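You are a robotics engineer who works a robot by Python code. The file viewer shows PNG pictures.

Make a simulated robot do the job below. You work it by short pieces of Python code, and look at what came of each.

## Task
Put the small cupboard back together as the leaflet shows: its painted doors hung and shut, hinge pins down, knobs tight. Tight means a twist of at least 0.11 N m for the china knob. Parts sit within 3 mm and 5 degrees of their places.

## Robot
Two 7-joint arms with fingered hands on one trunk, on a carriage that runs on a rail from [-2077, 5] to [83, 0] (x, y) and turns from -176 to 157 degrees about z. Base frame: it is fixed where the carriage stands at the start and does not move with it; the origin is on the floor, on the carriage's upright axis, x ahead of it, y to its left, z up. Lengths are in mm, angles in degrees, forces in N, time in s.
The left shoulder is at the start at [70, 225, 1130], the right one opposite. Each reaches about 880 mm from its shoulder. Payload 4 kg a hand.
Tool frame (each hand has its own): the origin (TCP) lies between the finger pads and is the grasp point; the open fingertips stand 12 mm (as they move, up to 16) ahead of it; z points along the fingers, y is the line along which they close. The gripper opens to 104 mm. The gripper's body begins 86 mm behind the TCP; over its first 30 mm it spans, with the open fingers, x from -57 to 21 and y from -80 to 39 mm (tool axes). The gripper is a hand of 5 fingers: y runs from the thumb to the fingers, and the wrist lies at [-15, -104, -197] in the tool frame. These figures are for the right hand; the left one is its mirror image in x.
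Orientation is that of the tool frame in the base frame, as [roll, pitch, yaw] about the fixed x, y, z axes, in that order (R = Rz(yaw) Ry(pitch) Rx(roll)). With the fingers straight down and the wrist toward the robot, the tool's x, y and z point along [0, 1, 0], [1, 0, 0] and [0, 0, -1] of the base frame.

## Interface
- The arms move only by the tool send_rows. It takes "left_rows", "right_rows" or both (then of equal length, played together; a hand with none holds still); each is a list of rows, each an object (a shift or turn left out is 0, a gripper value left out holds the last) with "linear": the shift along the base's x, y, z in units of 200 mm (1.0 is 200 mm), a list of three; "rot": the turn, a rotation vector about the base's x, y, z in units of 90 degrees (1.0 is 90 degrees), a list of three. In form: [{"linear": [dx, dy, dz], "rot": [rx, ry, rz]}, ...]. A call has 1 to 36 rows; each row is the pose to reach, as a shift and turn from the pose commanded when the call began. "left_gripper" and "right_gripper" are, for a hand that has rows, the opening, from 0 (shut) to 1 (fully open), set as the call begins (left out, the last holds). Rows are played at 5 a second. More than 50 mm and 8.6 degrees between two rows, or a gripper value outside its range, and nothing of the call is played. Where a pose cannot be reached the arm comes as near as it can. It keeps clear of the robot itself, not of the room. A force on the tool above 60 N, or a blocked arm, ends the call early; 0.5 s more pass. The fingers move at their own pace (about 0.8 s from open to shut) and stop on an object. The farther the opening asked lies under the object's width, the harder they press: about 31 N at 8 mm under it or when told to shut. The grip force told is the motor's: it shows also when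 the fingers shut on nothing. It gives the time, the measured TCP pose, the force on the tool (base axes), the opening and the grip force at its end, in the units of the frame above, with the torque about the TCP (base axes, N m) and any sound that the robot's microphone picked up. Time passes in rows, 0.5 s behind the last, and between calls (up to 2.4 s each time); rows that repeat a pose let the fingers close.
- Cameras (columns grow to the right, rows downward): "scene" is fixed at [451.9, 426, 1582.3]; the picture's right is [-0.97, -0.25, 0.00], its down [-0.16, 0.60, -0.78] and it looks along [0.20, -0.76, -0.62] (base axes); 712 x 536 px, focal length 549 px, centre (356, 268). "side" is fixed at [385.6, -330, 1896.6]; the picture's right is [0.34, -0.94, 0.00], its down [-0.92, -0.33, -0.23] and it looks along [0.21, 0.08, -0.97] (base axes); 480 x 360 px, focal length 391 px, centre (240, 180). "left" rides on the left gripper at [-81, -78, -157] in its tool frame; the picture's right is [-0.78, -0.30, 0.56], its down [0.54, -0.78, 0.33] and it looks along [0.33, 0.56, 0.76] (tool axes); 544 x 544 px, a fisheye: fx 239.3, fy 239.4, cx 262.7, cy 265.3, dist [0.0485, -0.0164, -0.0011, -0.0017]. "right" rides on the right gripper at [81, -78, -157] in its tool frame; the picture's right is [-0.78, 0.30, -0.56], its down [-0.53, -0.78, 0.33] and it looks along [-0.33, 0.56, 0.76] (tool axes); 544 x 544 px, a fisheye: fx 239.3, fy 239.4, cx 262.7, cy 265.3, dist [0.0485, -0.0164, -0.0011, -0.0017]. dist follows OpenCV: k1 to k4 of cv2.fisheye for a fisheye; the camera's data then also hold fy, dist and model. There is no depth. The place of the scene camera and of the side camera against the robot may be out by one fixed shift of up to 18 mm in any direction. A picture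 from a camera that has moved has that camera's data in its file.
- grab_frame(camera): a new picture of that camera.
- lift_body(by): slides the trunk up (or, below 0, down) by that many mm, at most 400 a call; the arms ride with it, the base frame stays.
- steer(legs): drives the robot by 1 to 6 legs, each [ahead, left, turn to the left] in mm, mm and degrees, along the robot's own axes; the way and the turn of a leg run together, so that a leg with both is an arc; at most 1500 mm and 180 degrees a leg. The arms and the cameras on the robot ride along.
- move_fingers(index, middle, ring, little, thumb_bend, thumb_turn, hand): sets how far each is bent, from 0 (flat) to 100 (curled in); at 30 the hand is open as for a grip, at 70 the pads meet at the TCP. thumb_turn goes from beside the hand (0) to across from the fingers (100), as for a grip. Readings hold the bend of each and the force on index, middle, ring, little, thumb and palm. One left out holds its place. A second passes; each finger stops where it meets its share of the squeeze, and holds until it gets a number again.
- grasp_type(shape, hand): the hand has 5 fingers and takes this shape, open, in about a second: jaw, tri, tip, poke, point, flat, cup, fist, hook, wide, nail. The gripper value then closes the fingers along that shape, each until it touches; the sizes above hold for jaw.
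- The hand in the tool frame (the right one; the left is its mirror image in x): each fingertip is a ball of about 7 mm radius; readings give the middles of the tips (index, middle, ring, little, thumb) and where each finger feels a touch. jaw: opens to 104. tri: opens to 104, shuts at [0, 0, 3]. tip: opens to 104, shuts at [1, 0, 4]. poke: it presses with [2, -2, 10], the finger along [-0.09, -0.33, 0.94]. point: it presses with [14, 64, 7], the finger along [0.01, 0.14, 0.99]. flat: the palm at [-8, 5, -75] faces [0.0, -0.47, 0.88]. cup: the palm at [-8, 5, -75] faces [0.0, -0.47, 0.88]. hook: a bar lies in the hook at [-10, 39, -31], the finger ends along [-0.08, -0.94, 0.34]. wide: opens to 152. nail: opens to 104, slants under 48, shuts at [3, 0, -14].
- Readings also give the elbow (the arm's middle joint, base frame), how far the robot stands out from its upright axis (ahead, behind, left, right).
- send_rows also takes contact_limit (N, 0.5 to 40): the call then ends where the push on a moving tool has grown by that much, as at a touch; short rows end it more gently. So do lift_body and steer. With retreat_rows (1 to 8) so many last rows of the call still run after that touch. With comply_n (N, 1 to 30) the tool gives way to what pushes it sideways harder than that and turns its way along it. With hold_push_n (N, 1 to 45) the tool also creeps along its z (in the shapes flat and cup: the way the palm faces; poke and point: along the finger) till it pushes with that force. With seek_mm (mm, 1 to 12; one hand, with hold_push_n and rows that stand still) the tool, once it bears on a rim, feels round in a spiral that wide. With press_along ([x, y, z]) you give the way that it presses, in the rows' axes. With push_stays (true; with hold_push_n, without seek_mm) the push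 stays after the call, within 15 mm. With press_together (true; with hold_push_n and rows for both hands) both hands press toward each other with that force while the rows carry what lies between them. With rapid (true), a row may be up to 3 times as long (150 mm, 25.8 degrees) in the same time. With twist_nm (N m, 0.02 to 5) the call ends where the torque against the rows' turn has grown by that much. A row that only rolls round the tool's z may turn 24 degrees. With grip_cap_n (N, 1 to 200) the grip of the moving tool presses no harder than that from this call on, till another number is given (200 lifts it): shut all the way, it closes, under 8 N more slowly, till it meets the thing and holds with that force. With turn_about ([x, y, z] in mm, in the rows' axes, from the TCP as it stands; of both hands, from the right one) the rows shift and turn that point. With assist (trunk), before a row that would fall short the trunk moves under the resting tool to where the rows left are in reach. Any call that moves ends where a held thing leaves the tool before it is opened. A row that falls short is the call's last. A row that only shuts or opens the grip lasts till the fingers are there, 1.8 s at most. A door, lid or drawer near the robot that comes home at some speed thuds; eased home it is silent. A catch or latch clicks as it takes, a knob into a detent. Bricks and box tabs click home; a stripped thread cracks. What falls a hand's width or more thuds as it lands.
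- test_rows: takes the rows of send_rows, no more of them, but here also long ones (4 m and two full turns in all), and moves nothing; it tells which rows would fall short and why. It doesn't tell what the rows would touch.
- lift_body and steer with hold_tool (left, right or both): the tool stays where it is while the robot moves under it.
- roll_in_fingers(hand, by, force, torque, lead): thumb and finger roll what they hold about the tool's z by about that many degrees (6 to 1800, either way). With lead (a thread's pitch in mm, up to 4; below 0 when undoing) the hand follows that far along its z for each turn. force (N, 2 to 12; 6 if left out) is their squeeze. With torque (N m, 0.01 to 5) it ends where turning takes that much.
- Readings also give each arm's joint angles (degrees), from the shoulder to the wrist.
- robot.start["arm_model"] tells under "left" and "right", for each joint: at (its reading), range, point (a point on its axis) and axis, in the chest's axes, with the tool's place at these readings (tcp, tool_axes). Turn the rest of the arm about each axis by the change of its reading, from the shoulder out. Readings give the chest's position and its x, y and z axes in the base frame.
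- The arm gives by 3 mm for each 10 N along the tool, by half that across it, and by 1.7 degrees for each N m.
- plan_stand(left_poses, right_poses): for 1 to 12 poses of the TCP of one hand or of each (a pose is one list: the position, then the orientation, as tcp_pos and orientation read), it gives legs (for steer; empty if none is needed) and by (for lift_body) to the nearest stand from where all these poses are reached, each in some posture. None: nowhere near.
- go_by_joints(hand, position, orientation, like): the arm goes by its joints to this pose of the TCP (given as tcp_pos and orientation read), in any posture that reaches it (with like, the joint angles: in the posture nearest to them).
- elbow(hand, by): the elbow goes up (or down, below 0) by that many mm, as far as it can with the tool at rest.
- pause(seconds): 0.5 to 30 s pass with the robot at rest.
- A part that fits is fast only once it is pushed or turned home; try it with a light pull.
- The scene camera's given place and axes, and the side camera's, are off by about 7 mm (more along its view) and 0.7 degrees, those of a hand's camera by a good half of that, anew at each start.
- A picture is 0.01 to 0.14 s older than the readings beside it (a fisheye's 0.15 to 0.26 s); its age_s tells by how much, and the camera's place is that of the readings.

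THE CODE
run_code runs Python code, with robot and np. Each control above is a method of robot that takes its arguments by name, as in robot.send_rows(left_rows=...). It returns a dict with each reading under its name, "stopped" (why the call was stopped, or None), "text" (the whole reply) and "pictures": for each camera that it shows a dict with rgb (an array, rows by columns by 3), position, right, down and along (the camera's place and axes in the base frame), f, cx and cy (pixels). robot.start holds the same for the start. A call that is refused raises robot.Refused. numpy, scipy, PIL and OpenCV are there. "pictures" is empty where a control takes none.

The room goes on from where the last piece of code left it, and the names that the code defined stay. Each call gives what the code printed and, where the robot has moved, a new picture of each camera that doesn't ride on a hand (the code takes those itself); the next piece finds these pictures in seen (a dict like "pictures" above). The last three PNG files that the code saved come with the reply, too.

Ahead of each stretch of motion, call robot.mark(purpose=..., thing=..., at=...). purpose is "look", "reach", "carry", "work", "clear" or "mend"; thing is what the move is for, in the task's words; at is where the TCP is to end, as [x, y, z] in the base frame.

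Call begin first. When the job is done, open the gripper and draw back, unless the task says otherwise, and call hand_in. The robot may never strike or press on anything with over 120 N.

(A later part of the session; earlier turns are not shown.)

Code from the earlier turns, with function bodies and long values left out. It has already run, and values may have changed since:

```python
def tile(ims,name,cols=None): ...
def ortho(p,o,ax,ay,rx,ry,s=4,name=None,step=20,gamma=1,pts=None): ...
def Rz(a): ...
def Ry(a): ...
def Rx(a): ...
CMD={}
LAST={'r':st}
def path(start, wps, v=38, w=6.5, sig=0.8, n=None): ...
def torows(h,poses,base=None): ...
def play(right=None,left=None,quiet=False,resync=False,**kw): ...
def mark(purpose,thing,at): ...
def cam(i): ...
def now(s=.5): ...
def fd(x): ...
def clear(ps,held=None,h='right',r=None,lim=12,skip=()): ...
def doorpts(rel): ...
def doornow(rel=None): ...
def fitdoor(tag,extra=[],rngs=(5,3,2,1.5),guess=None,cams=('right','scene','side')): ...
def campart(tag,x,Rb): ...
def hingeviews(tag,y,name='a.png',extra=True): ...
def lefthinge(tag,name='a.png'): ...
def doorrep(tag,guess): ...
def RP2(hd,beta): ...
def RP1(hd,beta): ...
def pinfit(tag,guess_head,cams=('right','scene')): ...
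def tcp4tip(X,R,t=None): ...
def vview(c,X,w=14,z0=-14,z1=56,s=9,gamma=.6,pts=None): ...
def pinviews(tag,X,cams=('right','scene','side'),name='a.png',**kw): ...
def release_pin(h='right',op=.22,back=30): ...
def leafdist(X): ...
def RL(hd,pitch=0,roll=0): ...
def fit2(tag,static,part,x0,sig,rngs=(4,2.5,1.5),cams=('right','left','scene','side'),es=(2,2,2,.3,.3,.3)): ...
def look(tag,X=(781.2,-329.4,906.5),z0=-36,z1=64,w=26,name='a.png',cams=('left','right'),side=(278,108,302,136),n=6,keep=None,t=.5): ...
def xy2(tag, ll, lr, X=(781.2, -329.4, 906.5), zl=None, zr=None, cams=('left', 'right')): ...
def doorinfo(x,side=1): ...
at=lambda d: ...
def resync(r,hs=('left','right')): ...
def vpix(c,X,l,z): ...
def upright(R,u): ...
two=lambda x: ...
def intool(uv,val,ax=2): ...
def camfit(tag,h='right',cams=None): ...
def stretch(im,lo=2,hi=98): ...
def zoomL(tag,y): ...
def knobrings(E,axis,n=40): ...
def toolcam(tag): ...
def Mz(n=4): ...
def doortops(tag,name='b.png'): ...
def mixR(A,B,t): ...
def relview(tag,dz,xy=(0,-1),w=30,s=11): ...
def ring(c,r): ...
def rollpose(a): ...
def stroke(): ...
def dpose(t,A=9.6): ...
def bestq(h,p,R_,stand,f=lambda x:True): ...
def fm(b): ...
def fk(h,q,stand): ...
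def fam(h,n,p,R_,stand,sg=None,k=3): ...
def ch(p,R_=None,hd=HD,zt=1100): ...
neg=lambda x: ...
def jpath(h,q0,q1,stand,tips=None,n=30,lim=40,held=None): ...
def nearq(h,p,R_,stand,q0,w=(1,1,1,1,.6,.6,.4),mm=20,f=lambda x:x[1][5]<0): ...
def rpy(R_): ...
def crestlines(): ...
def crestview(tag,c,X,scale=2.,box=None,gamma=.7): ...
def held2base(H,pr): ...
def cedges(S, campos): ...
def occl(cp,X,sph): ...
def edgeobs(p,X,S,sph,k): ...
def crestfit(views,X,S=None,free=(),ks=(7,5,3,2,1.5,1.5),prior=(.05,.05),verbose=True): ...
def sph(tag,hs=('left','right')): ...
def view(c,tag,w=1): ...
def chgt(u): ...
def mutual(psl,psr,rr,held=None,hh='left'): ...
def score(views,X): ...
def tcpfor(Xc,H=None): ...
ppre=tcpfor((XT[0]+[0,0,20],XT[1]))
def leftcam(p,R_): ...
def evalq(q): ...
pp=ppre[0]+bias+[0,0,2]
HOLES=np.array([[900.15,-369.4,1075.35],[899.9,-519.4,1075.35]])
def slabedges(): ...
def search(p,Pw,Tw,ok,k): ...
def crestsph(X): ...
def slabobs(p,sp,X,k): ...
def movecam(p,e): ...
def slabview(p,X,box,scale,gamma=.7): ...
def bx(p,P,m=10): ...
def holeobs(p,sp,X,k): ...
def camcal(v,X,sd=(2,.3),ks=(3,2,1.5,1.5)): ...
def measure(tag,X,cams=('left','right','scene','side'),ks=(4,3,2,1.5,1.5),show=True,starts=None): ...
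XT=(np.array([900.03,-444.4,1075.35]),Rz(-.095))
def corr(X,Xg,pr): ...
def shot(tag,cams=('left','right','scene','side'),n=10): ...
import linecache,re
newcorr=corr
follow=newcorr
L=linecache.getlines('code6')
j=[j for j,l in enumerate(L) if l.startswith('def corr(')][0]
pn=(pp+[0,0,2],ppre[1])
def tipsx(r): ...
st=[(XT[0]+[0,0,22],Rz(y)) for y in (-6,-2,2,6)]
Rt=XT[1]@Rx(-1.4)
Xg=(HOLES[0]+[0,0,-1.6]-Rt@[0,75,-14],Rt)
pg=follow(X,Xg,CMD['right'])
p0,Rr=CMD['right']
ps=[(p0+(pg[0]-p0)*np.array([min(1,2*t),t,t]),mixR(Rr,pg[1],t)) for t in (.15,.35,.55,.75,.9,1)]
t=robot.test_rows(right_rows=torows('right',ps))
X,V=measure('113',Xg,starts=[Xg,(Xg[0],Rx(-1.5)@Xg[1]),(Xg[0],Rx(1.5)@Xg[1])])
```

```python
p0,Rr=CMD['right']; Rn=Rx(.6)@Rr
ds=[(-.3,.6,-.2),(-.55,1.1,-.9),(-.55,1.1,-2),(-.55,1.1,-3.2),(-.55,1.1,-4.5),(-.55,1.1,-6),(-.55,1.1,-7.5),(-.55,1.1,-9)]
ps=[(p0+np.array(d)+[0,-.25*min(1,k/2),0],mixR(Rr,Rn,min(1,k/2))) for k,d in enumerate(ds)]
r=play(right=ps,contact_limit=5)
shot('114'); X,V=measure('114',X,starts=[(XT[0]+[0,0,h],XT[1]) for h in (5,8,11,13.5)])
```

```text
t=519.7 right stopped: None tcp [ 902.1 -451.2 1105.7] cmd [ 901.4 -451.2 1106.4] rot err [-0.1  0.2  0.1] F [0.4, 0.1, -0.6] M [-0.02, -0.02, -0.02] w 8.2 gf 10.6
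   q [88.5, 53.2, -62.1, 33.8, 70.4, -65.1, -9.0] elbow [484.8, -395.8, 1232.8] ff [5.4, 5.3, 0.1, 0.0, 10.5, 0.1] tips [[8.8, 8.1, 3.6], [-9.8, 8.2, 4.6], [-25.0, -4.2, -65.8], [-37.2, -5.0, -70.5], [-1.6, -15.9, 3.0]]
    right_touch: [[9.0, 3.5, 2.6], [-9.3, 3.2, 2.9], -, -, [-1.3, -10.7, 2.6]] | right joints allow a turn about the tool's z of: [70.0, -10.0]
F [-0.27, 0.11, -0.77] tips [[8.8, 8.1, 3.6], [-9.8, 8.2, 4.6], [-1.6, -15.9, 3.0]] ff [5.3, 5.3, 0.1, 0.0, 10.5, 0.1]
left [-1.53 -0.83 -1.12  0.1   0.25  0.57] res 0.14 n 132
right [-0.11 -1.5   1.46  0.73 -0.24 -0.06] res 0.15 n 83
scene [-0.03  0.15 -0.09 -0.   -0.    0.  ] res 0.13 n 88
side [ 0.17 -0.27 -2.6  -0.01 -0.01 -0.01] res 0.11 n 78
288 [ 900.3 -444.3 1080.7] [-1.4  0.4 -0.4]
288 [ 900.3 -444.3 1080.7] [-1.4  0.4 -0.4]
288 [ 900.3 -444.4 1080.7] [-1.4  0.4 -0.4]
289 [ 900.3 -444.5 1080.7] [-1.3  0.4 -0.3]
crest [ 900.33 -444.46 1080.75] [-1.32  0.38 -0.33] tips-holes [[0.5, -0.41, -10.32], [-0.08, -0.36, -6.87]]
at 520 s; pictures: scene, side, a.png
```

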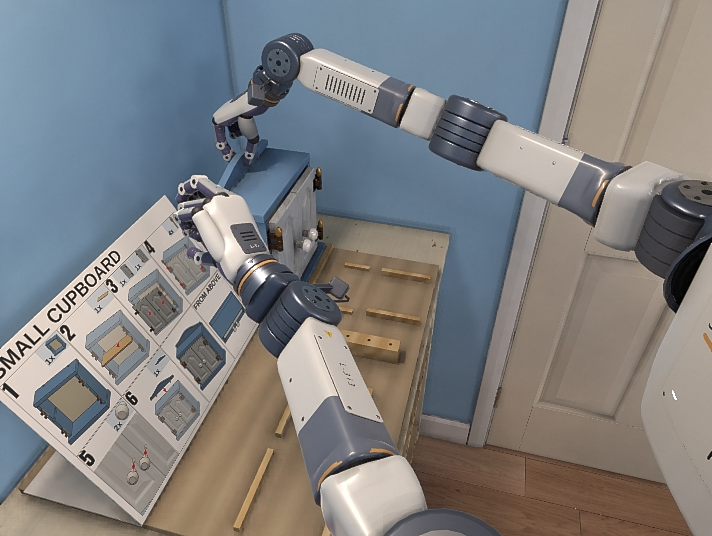

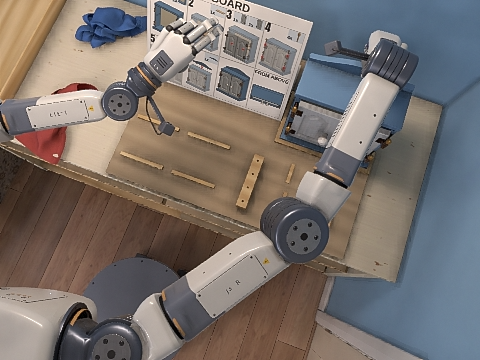

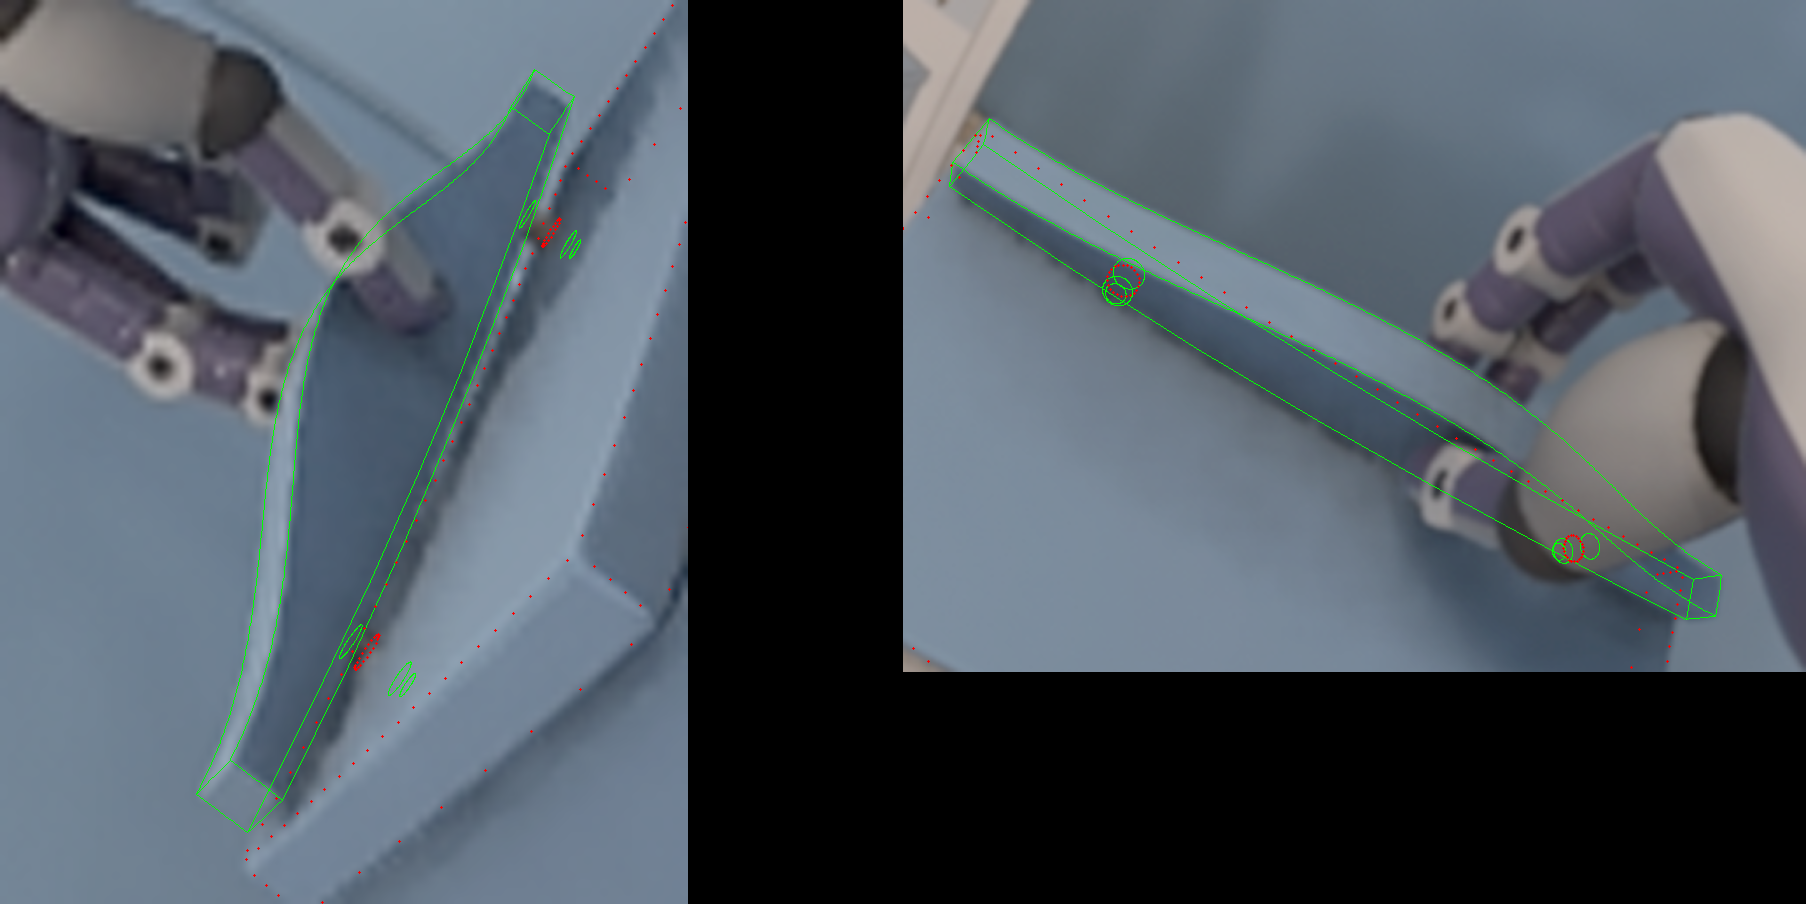

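```python
p0,Rr=CMD['right']; Rn=Rx(1.2)@Rr
ps=[(p0+np.array([0,-.3*min(1,k/2),-d]),mixR(Rr,Rn,min(1,(k+1)/3))) for k,d in enumerate((1,2.2,3.4,4.6,5.8,7,8,9,10))]
mark('work','crest',ps[-1][0])
r=play(right=ps,contact_limit=11)
shot('115'); X,V=measure('115',X,starts=[(XT[0]+[0,0,h],XT[1]) for h in (0,2,4)])
```

```text
t=522.5 right stopped: None tcp [ 902.7 -451.2 1101.4] cmd [ 901.4 -451.5 1096.4] rot err [-0.2 -0.3  0.1] F [1.2, -0.8, 5.8] M [0.02, 0.03, -0.04] w 8.4 gf 11.2
   q [87.3, 53.6, -61.1, 33.7, 71.4, -64.2, -9.3] elbow [482.3, -398.8, 1233.5] ff [5.9, 6.3, 0.0, 0.0, 11.7, 0.1] tips [[9.2, 8.0, 3.3], [-9.8, 8.2, 4.6], [-25.0, -4.2, -65.8], [-37.2, -5.0, -70.5], [-1.6, -15.9, 3.0]]
    right_touch: [[10.5, 2.9, 3.4], [-9.9, 3.3, 2.9], -, -, [-1.0, -11.3, 3.0]] | right joints allow a turn about the tool's z of: [70.0, -10.0]
F [0.57, -1.42, 5.99] tips [[9.2, 8.0, 3.3], [-9.8, 8.2, 4.6], [-1.6, -15.9, 3.0]] ff [5.9, 6.3, 0.0, 0.0, 11.3, 0.0]
left [-1.62 -1.2  -0.55  0.06  0.31  0.49] res 0.16 n 99
right [ 1.91  0.96 -1.35  0.3  -0.11  0.02] res 0.13 n 76
scene [-0.04  0.15 -0.1  -0.    0.    0.01] res 0.13 n 86
side [ 0.16 -0.27 -2.68 -0.01 -0.01 -0.02] res 0.12 n 67
308 [ 900.1 -444.4 1076.1] [ 0.  -1.1 -0. ]
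307 [ 900.  -444.4 1076.1] [ 0.  -1.1 -0. ]
307 [ 900.  -444.4 1076.1] [ 0.  -1.1 -0. ]
crest [ 900.05 -444.42 1076.08] [ 0.03 -1.12 -0.01] tips-holes [[0.19, -0.01, -13.23], [0.41, -0.01, -13.31]]
at 523 s; pictures: scene, side, a.png
```

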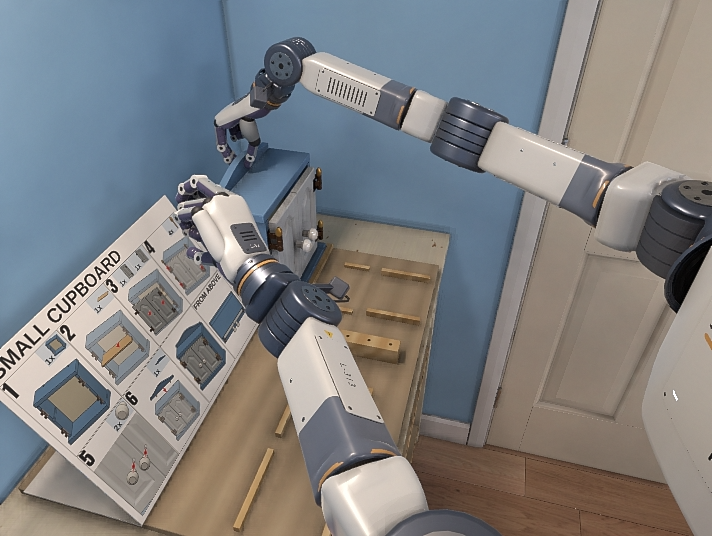

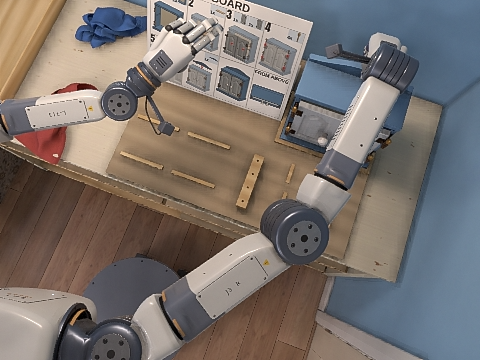

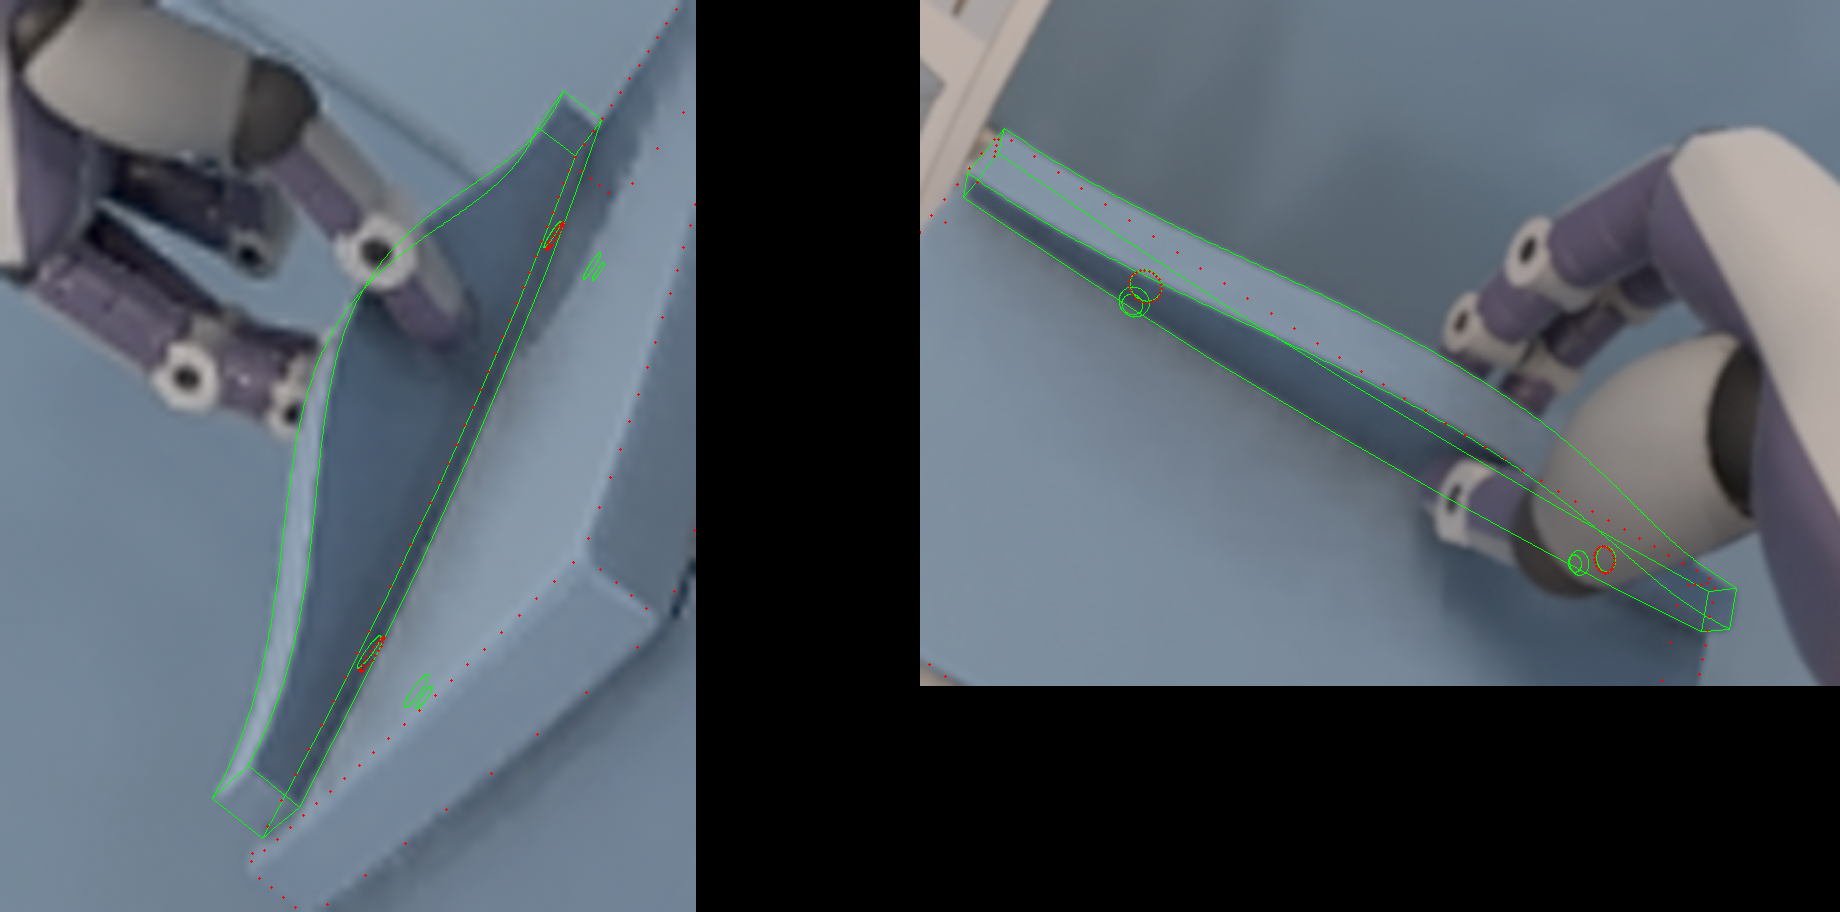

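```python
p0,Rr=CMD['right']
r=play(right=[(p0,Rr)]*10,hold_push_n=17,press_along=[0,0,-1],grip_cap_n=17)
print(r['text'][-300:])
shot('116'); X,V=measure('116',X)
```

```text
t=525.4 right stopped: None tcp [ 901.8 -451.4 1097.2] cmd [ 901.4 -451.5 1096.4] rot err [-0.1 -0.6 -0. ] F [2.0, -3.0, 15.0] M [-0.01, 0.07, -0.07] w 7.8 gf 17.0
   q [86.5, 53.7, -60.7, 33.9, 71.6, -63.5, -9.3] elbow [482.1, -400.2, 1225.4] ff [10.8, 10.4, 0.1, 0.0, 19.6, 0.0] tips [[9.3, 8.5, 3.9], [-9.0, 8.3, 2.7], [-25.0, -4.2, -65.8], [-37.2, -5.0, -70.5], [-1.2, -15.5, 3.0]]
    right_touch: [[9.4, 2.8, 2.7], [-9.4, 2.4, 2.9], -, -, [-1.3, -11.0, 3.0]] | right joints allow a turn about the tool's z of: [70.0, -10.0]
llow a turn about the tool's z of: [70.0, -10.0]
trunk travel left (down, up): [-724.0, 216.0]
robot x, y, heading: [81.9, 1.1, 14.9]
stands out: [724.0, 2333.0, 731.0, 707.0]
chest position: [82.0, 1.3, 1230.8]
chest axes: [[0.9674, 0.2532, 0.002], [-0.2532, 0.9674, -0.0015], [-0.0023, 0.001, 1.0]]
F [1.42, -2.04, 15.55] tips [[9.3, 8.5, 3.9], [-9.0, 8.3, 2.7], [-1.2, -15.5, 3.0]] ff [10.8, 10.4, 0.1, 0.0, 19.6, 0.0]
left [-0.23 -0.99  0.59 -0.08  0.3   0.38] res 0.13 n 94
right [ 1.98  0.54 -0.51  0.08 -0.03 -0.05] res 0.17 n 76
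scene [-0.03  0.06 -0.05 -0.    0.    0.01] res 0.12 n 85
side [ 0.13 -0.27 -2.39 -0.01 -0.01 -0.03] res 0.10 n 68
n [141, 112, 96, 29] med res 0.20 sd [0.14 0.26 0.12 0.09 0.27 0.07] {}
crest [ 899.91 -444.23 1075.87] [ 0.01 -0.96  0.05] tips-holes [[-0.07, 0.18, -13.46], [0.32, 0.18, -13.49]]
at 526 s; pictures: scene, side, a.png
```

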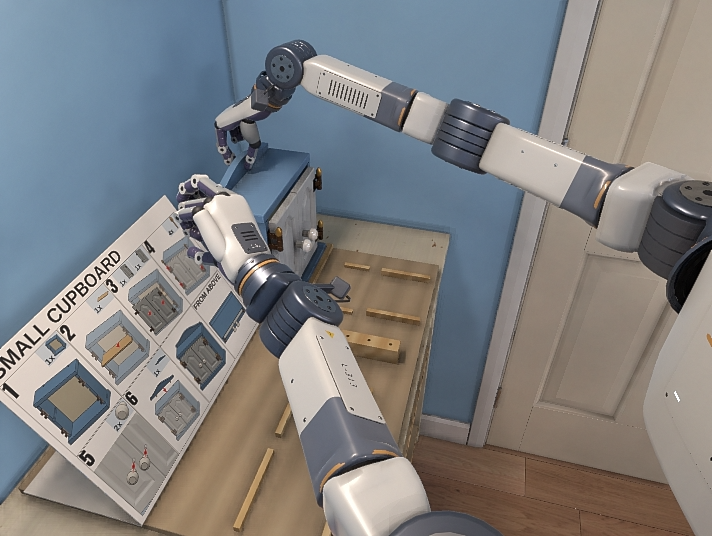

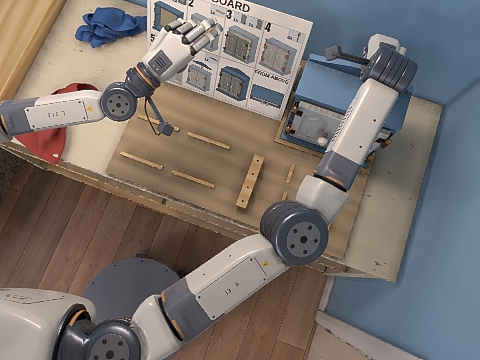

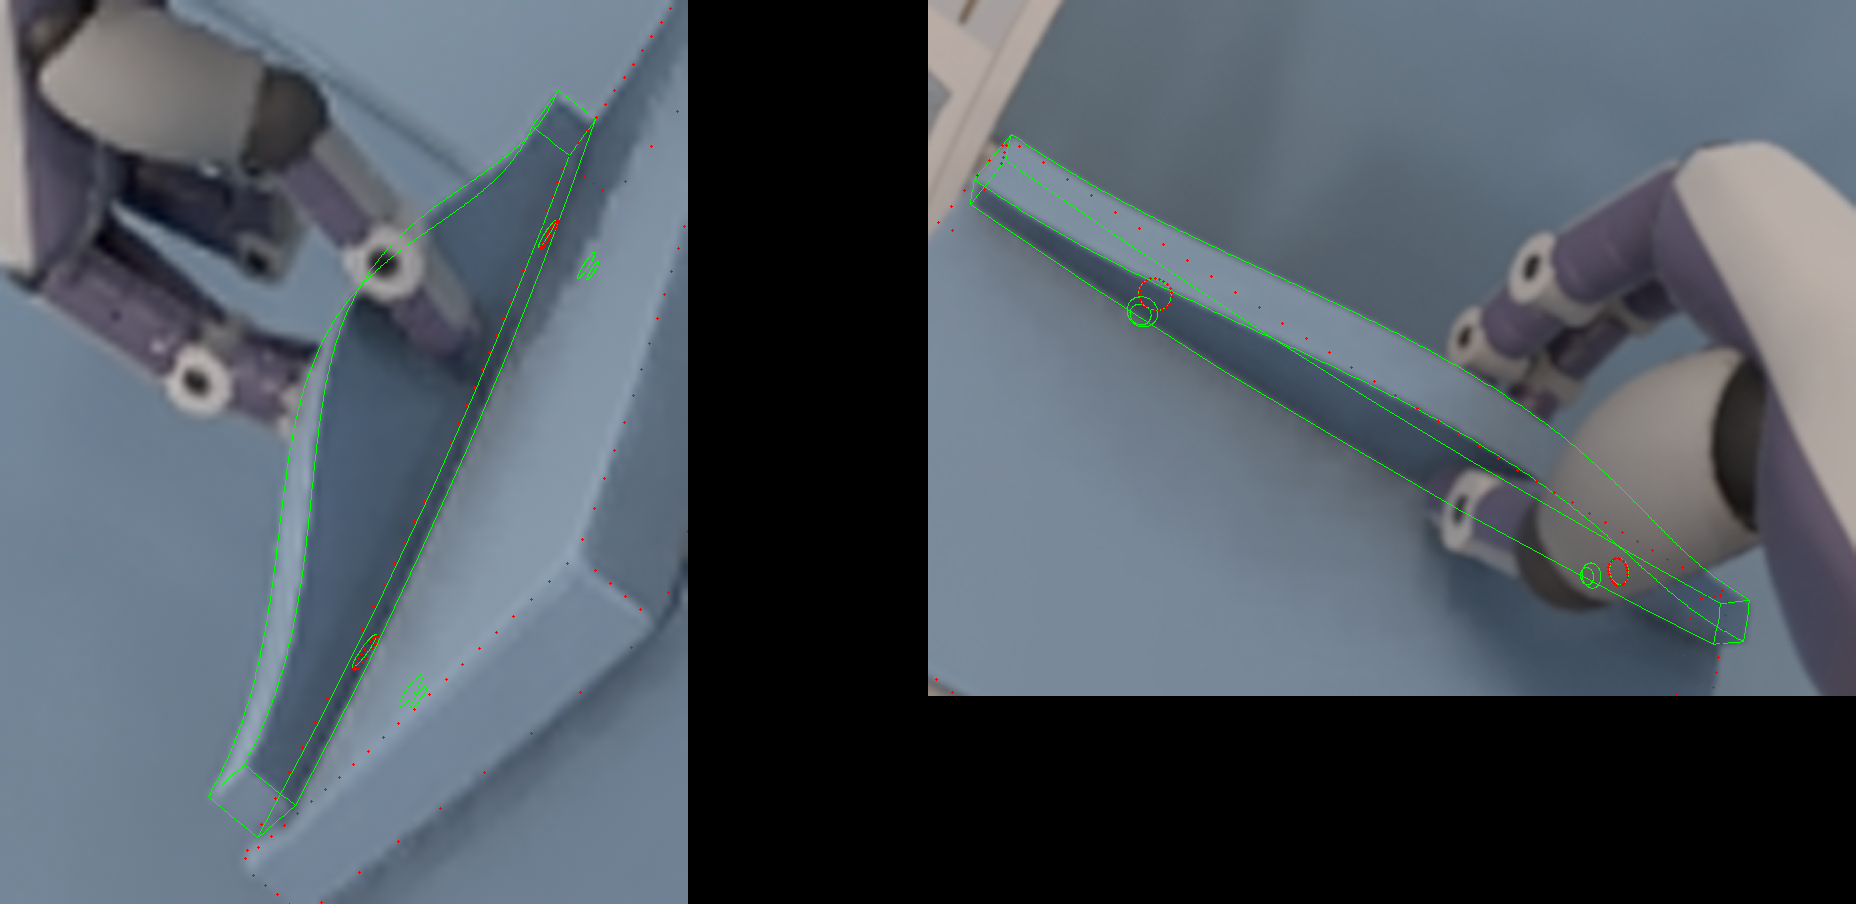

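```python
p0,Rr=CMD['right']
r=play(right=[(p0+[0,0,d],Rr) for d in (2,5,8,11,13,14.5,14.5)],resync=False)
CMD['right']=(p0+[0,0,14.5],Rr)
shot('117'); X,V=measure('117',X,starts=[(XT[0]+[0,0,h],XT[1]) for h in (0.5,2,4)])
```

```text
t=527.6 right stopped: None tcp [ 902.5 -453.  1100.7] cmd [ 902.5 -453.  1100.7] rot err [0. 0. 0.] F [-1.6, -0.3, -0.3] M [-0.03, 0.02, 0.01] w 6.8 gf 17.3
   q [87.5, 53.2, -60.7, 33.0, 71.0, -64.7, -9.8] elbow [484.8, -396.9, 1228.5] ff [7.8, 7.1, 0.0, 0.0, 16.8, 0.1] tips [[9.9, 8.4, 4.0], [-8.7, 8.5, 2.8], [-25.0, -4.2, -65.8], [-37.2, -5.0, -70.5], [0.6, -16.2, 3.3]]
    right_touch: [[9.8, 3.0, 2.9], [-8.6, 3.0, 2.7], -, -, [0.2, -11.6, 3.6]] | right joints allow a turn about the tool's z of: [70.0, -10.0]
F [-1.93, -0.49, -1.2] tips [[9.9, 8.4, 4.0], [-8.7, 8.5, 2.8], [0.6, -16.2, 3.3]] ff [7.8, 7.2, 0.0, 0.0, 16.7, 0.0]
left [-0.53 -0.69 -0.74  0.02  0.32  0.42] res 0.13 n 94
right [ 1.42  0.81 -1.55  0.17 -0.06 -0.14] res 0.15 n 76
scene [-0.05  0.11 -0.09 -0.    0.    0.01] res 0.11 n 85
side [ 0.19 -0.29 -2.68 -0.01 -0.01 -0.01] res 0.10 n 67
301 [ 900.  -444.5 1077.8] [ 0.2 -0.4 -0. ]
301 [ 900.  -444.5 1077.8] [ 0.2 -0.4 -0. ]
301 [ 900.  -444.5 1077.8] [ 0.2 -0.4 -0. ]
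crest [ 899.98 -444.49 1077.8 ] [ 0.24 -0.35 -0.03] tips-holes [[-0.04, -0.04, -11.24], [0.13, -0.03, -11.87]]
at 528 s; pictures: scene, side, a.png
```

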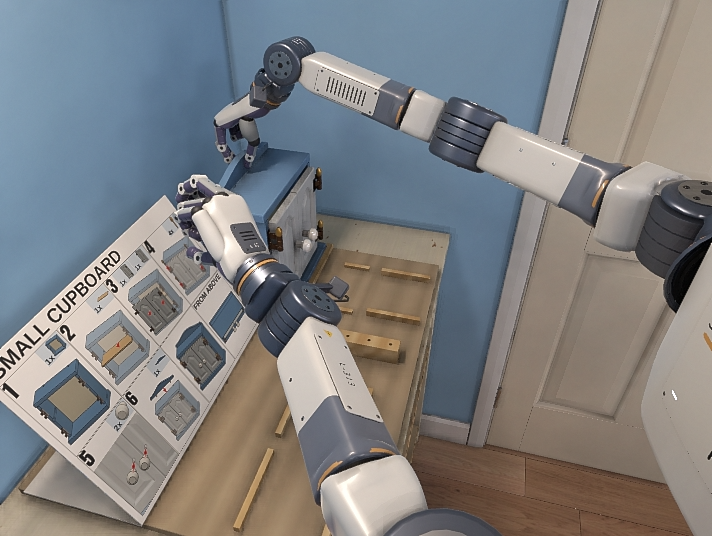

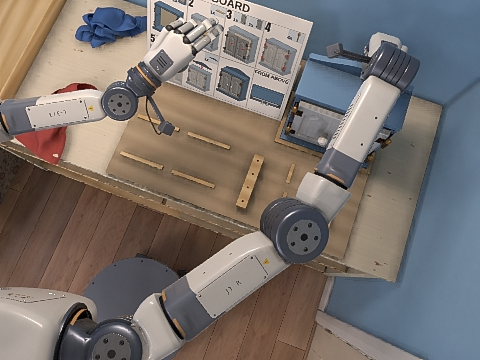

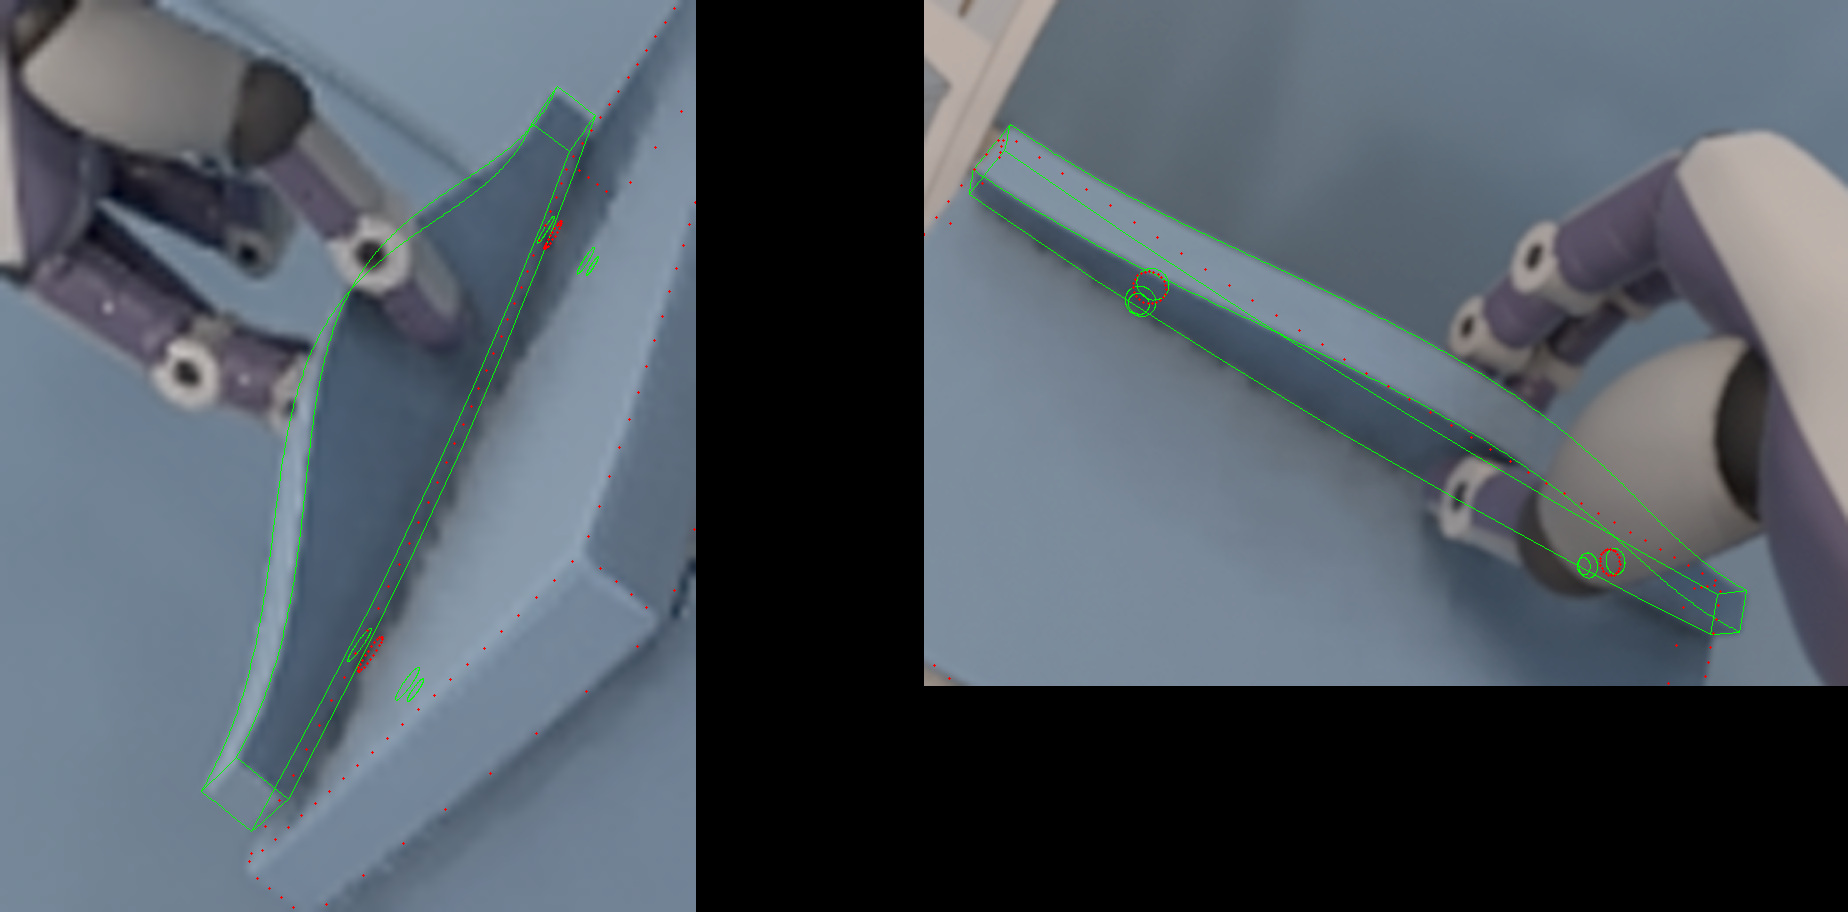

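```python
o=np.array([829.,115,834]); up=np.array([975-829,0,1099-834.]); up/=np.linalg.norm(up)
ims=[ortho(cam(t),o,(0,-1,0),-up,(0,420),(-305,0),s,step=0,gamma=.8) for t,s in (('left84',2.3),('right109',2.3))]
tile(ims,'a.png')
ims=[ortho(cam(t),o,(0,-1,0),-up,(95,215),(-150,0),6,step=0,gamma=.8) for t in ('left84','right109')]
tile(ims,'b.png')
```

```text
at 528 s; pictures: a.png, b.png
```

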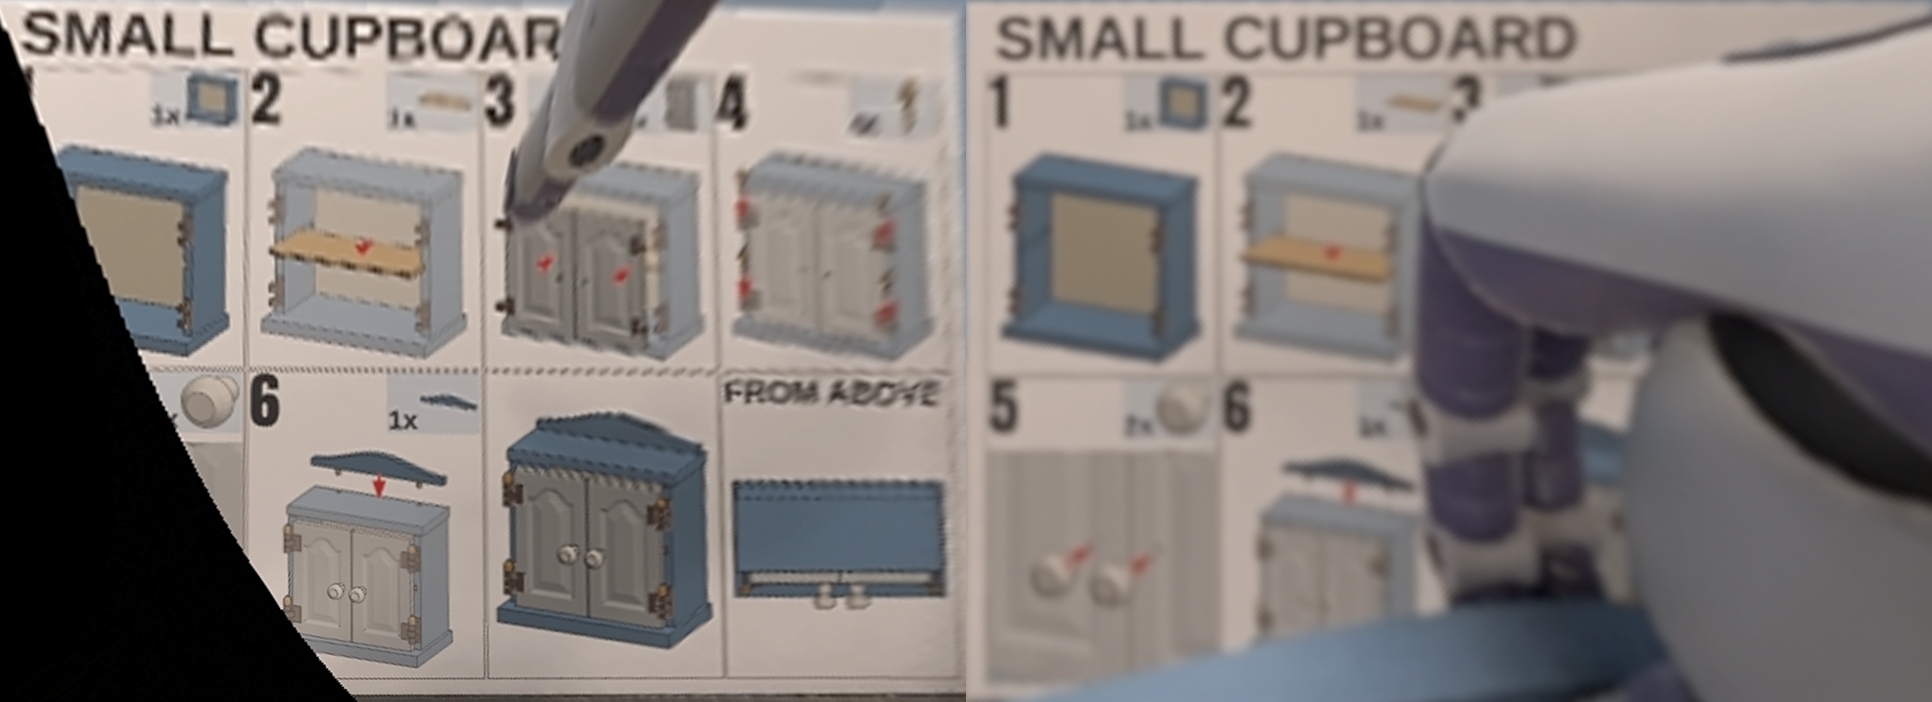

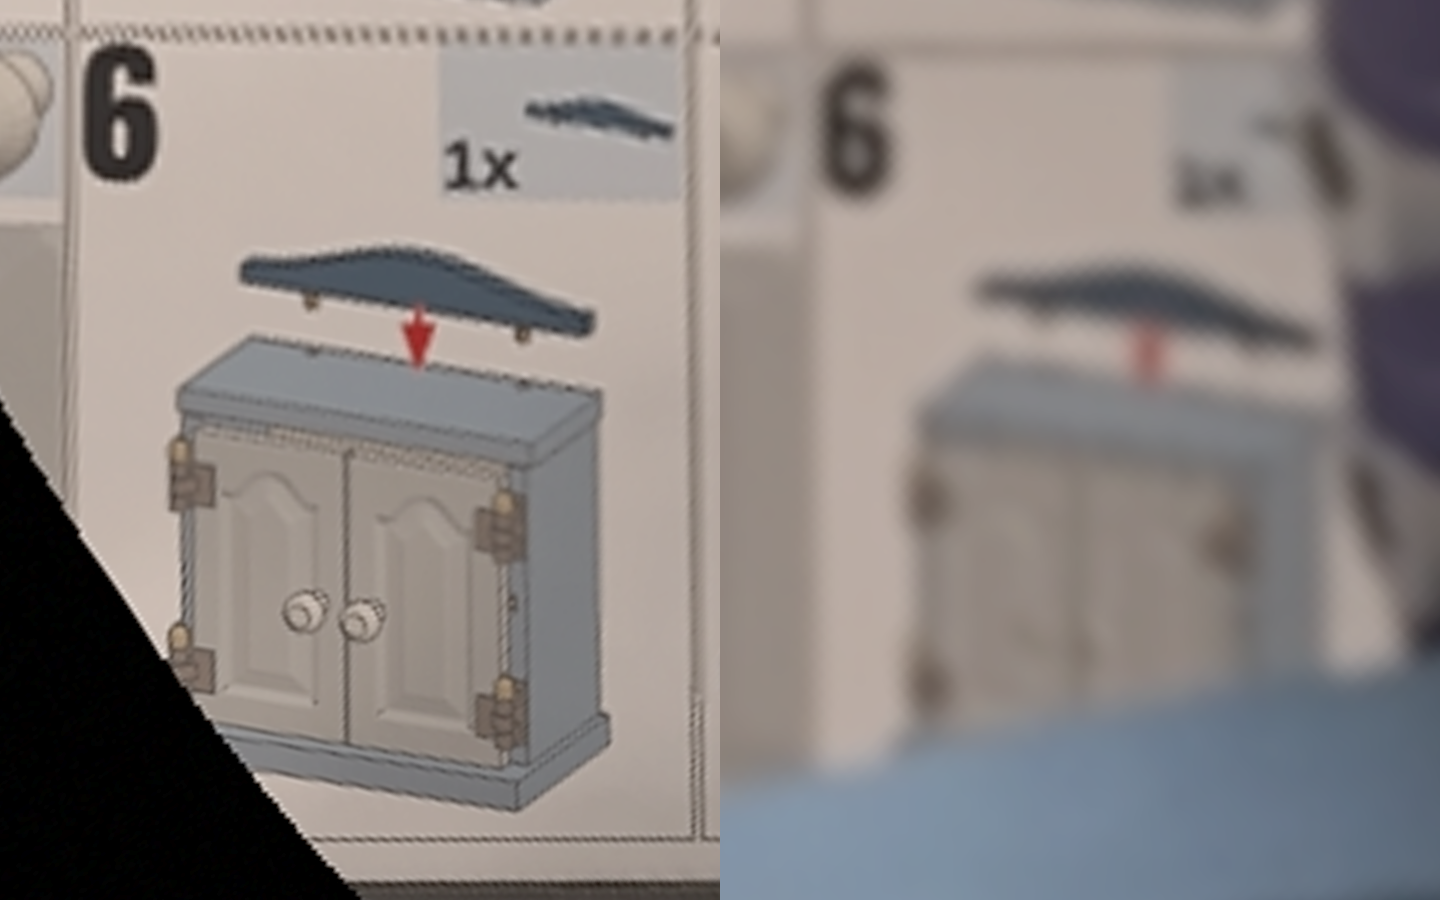

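```python
resync(LAST['r'],('right',)); p0,Rr=CMD['right']
mark('work','crest',p0-[0,0,4])
ps=[(p0+[-.4,0,-d],Rr) for d in (1.5,3,4.5,6)]
r=play(right=ps,grip_cap_n=31,quiet=True); print(r['right_ft_force'])
r=play(right=[CMD['right']]*12,hold_push_n=35,press_along=[0,0,-1])
print([l for l in r['text'].split('\n') if 'sound' in l.lower() or 'click' in l.lower() or 'heard' in l.lower()])
shot('118'); X,V=measure('118',(XT[0]+[0,0,.5],XT[1]))
```

```text
[0.4, 0.2, 3.5]
t=531.7 right stopped: None tcp [ 900.5 -450.1 1091.1] cmd [ 902.2 -453.  1094.8] rot err [ 0.2 -1.5 -0.1] F [2.8, -3.7, 34.1] M [-0.04, 0.19, -0.02] w 4.9 gf 31.1
   q [84.4, 54.0, -59.4, 34.6, 71.5, -62.0, -9.1] elbow [483.5, -402.1, 1219.0] ff [19.8, 19.9, 0.0, 0.0, 43.7, 0.1] tips [[7.3, 7.8, 4.0], [-9.5, 7.9, 2.6], [-25.0, -4.2, -65.8], [-37.2, -5.0, -70.5], [-1.3, -14.2, 2.6]]
    right_touch: [[6.3, 3.5, 3.5], [-9.9, 4.2, 3.6], -, -, [-1.0, -11.5, 3.6]] | right joints allow a turn about the tool's z of: [70.0, -10.0]
[]
F [1.83, -2.9, 34.22] tips [[7.3, 7.8, 4.0], [-9.5, 7.9, 2.6], [-1.3, -14.2, 2.6]] ff [19.6, 19.7, 0.0, 0.0, 44.0, 0.1]
left [-2.61 -5.91 -6.49  0.25 -1.3   0.99] res 0.16 n 93
right [ 0.72  0.79 -1.03  0.14 -0.01 -0.03] res 0.13 n 76
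scene [-0.02  0.12 -0.05 -0.   -0.    0.  ] res 0.12 n 84
side [ 0.11 -0.33 -2.21 -0.01 -0.   -0.02] res 0.10 n 72
n [132, 104, 90, 20] med res 0.23 sd [0.15 0.29 0.12 0.09 0.35 0.08] {}
crest [ 898.62 -443.43 1077.79] [ 0.49 -1.19  0.3 ] tips-holes [[-1.64, 1.09, -10.92], [-0.58, 1.1, -12.2]]
at 532 s; pictures: scene, side, a.png
```

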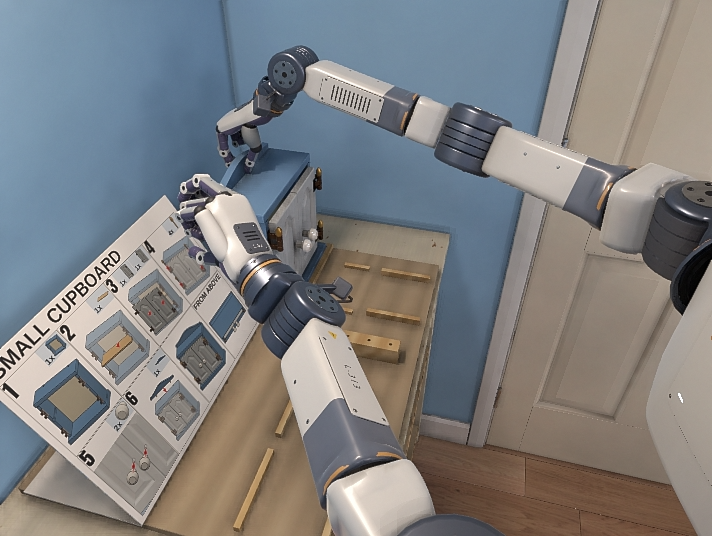

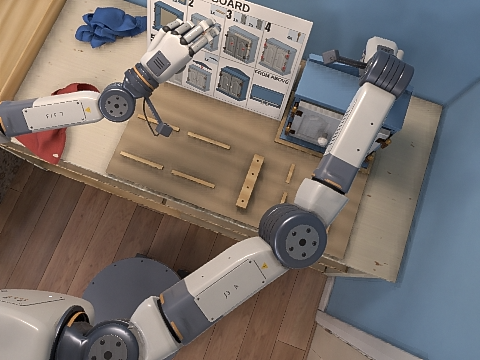

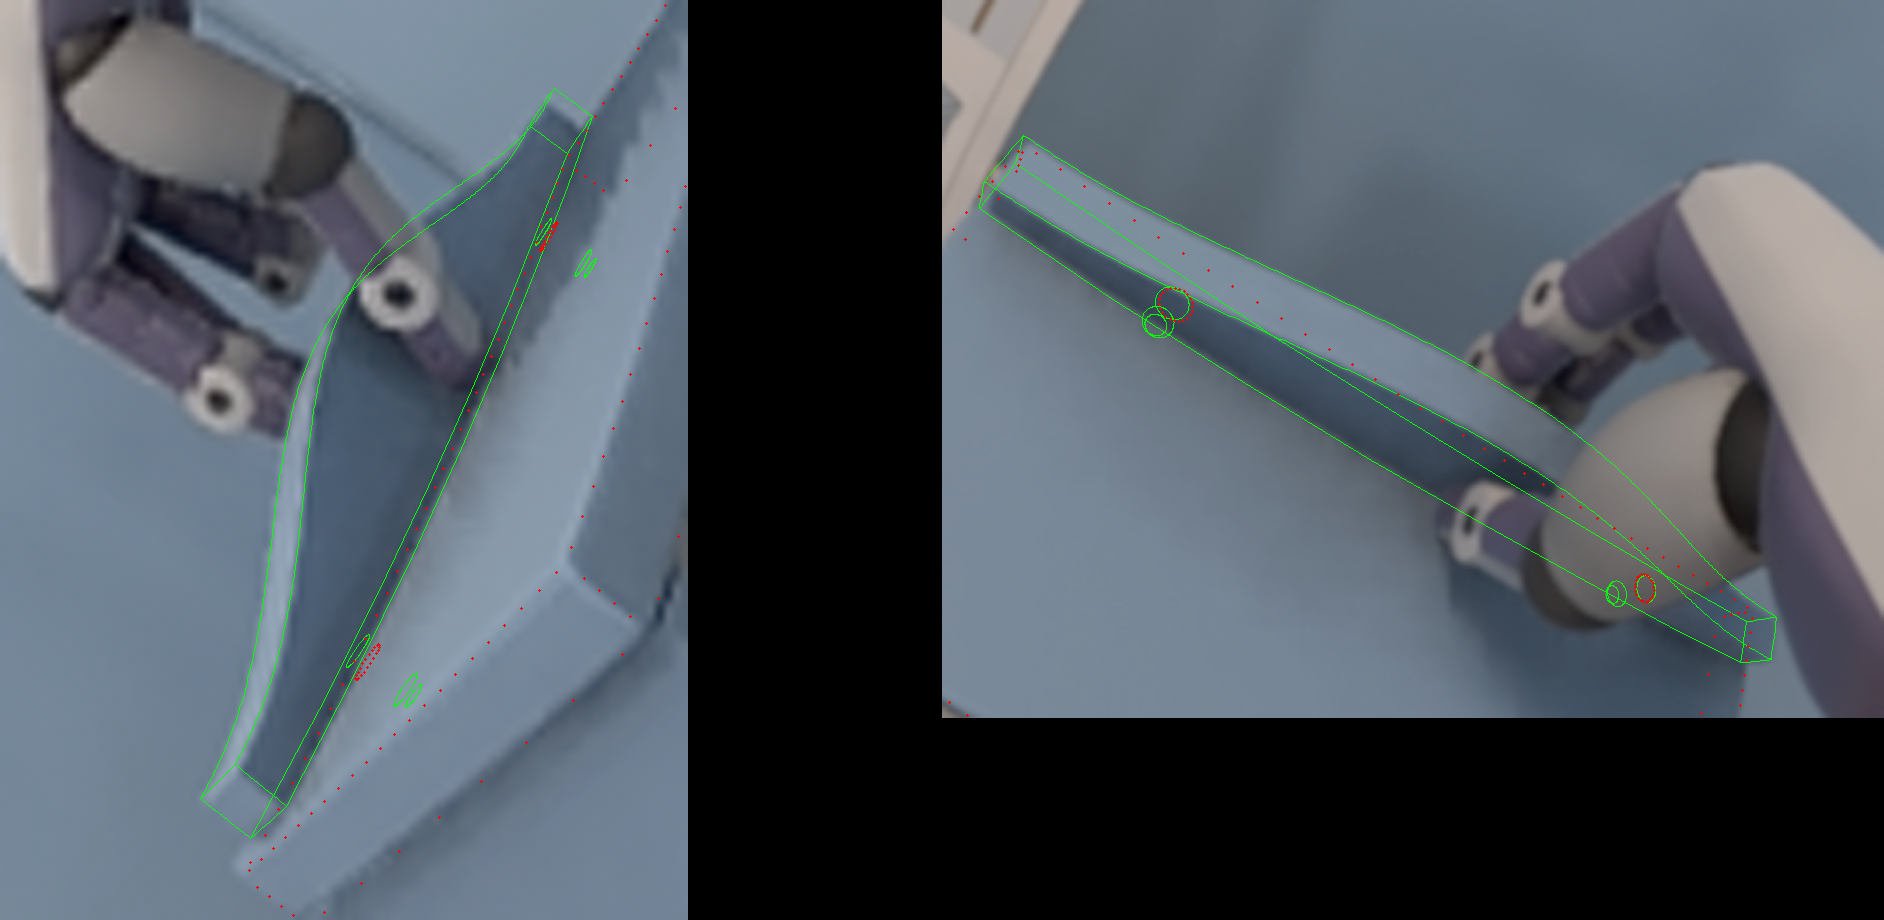

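```python
p0,Rr=CMD['right']
r=play(right=[(p0+[0,0,d],Rr) for d in (3,8,14,20,24,27,29,29)],grip_cap_n=17)
shot('119'); X,V=measure('119',(XT[0]+[0,0,.5],XT[1]),starts=[(XT[0]+[0,0,h],XT[1]) for h in (0.5,2,4)])
```

```text
t=533.9 right stopped: None tcp [ 902.  -452.7 1094.3] cmd [ 902.  -452.7 1094.3] rot err [0. 0. 0.] F [-1.8, 1.2, -2.4] M [0.02, 0.0, -0.04] w 4.6 gf 17.2
   q [86.1, 53.3, -59.4, 33.6, 70.3, -64.4, -9.6] elbow [484.7, -398.5, 1222.1] ff [7.8, 8.3, 0.0, 0.0, 18.6, 0.0] tips [[10.4, 8.1, 5.6], [-5.8, 7.4, 4.1], [-25.0, -4.2, -65.8], [-37.2, -5.0, -70.5], [0.1, -14.5, 3.0]]
    right_touch: [[9.9, 4.4, 4.0], [-6.4, 3.9, 3.7], -, -, [-0.6, -10.2, 2.3]] | right joints allow a turn about the tool's z of: [70.0, -10.0]
F [-2.82, 1.86, -2.05] tips [[10.4, 8.1, 5.6], [-5.8, 7.4, 4.1], [0.1, -14.5, 3.0]] ff [7.7, 8.2, 0.0, 0.0, 19.0, 0.1]
left [-0.68 -1.23 -1.15  0.1   0.35  0.29] res 0.13 n 94
right [ 0.74  0.59 -0.18  0.07 -0.07 -0.02] res 0.13 n 76
scene [-0.07  0.11 -0.08 -0.    0.    0.  ] res 0.10 n 85
side [ 0.12 -0.32 -2.46 -0.01 -0.01 -0.01] res 0.11 n 69
300 [ 900.1 -444.6 1078.6] [1.3 0.2 0.1]
300 [ 900.1 -444.6 1078.6] [1.3 0.2 0.1]
300 [ 900.1 -444.6 1078.6] [1.3 0.2 0.1]
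crest [ 900.08 -444.63 1078.62] [1.32 0.23 0.1 ] tips-holes [[-0.25, 0.07, -9.0], [0.24, 0.11, -12.45]]
at 534 s; pictures: scene, side, a.png
```

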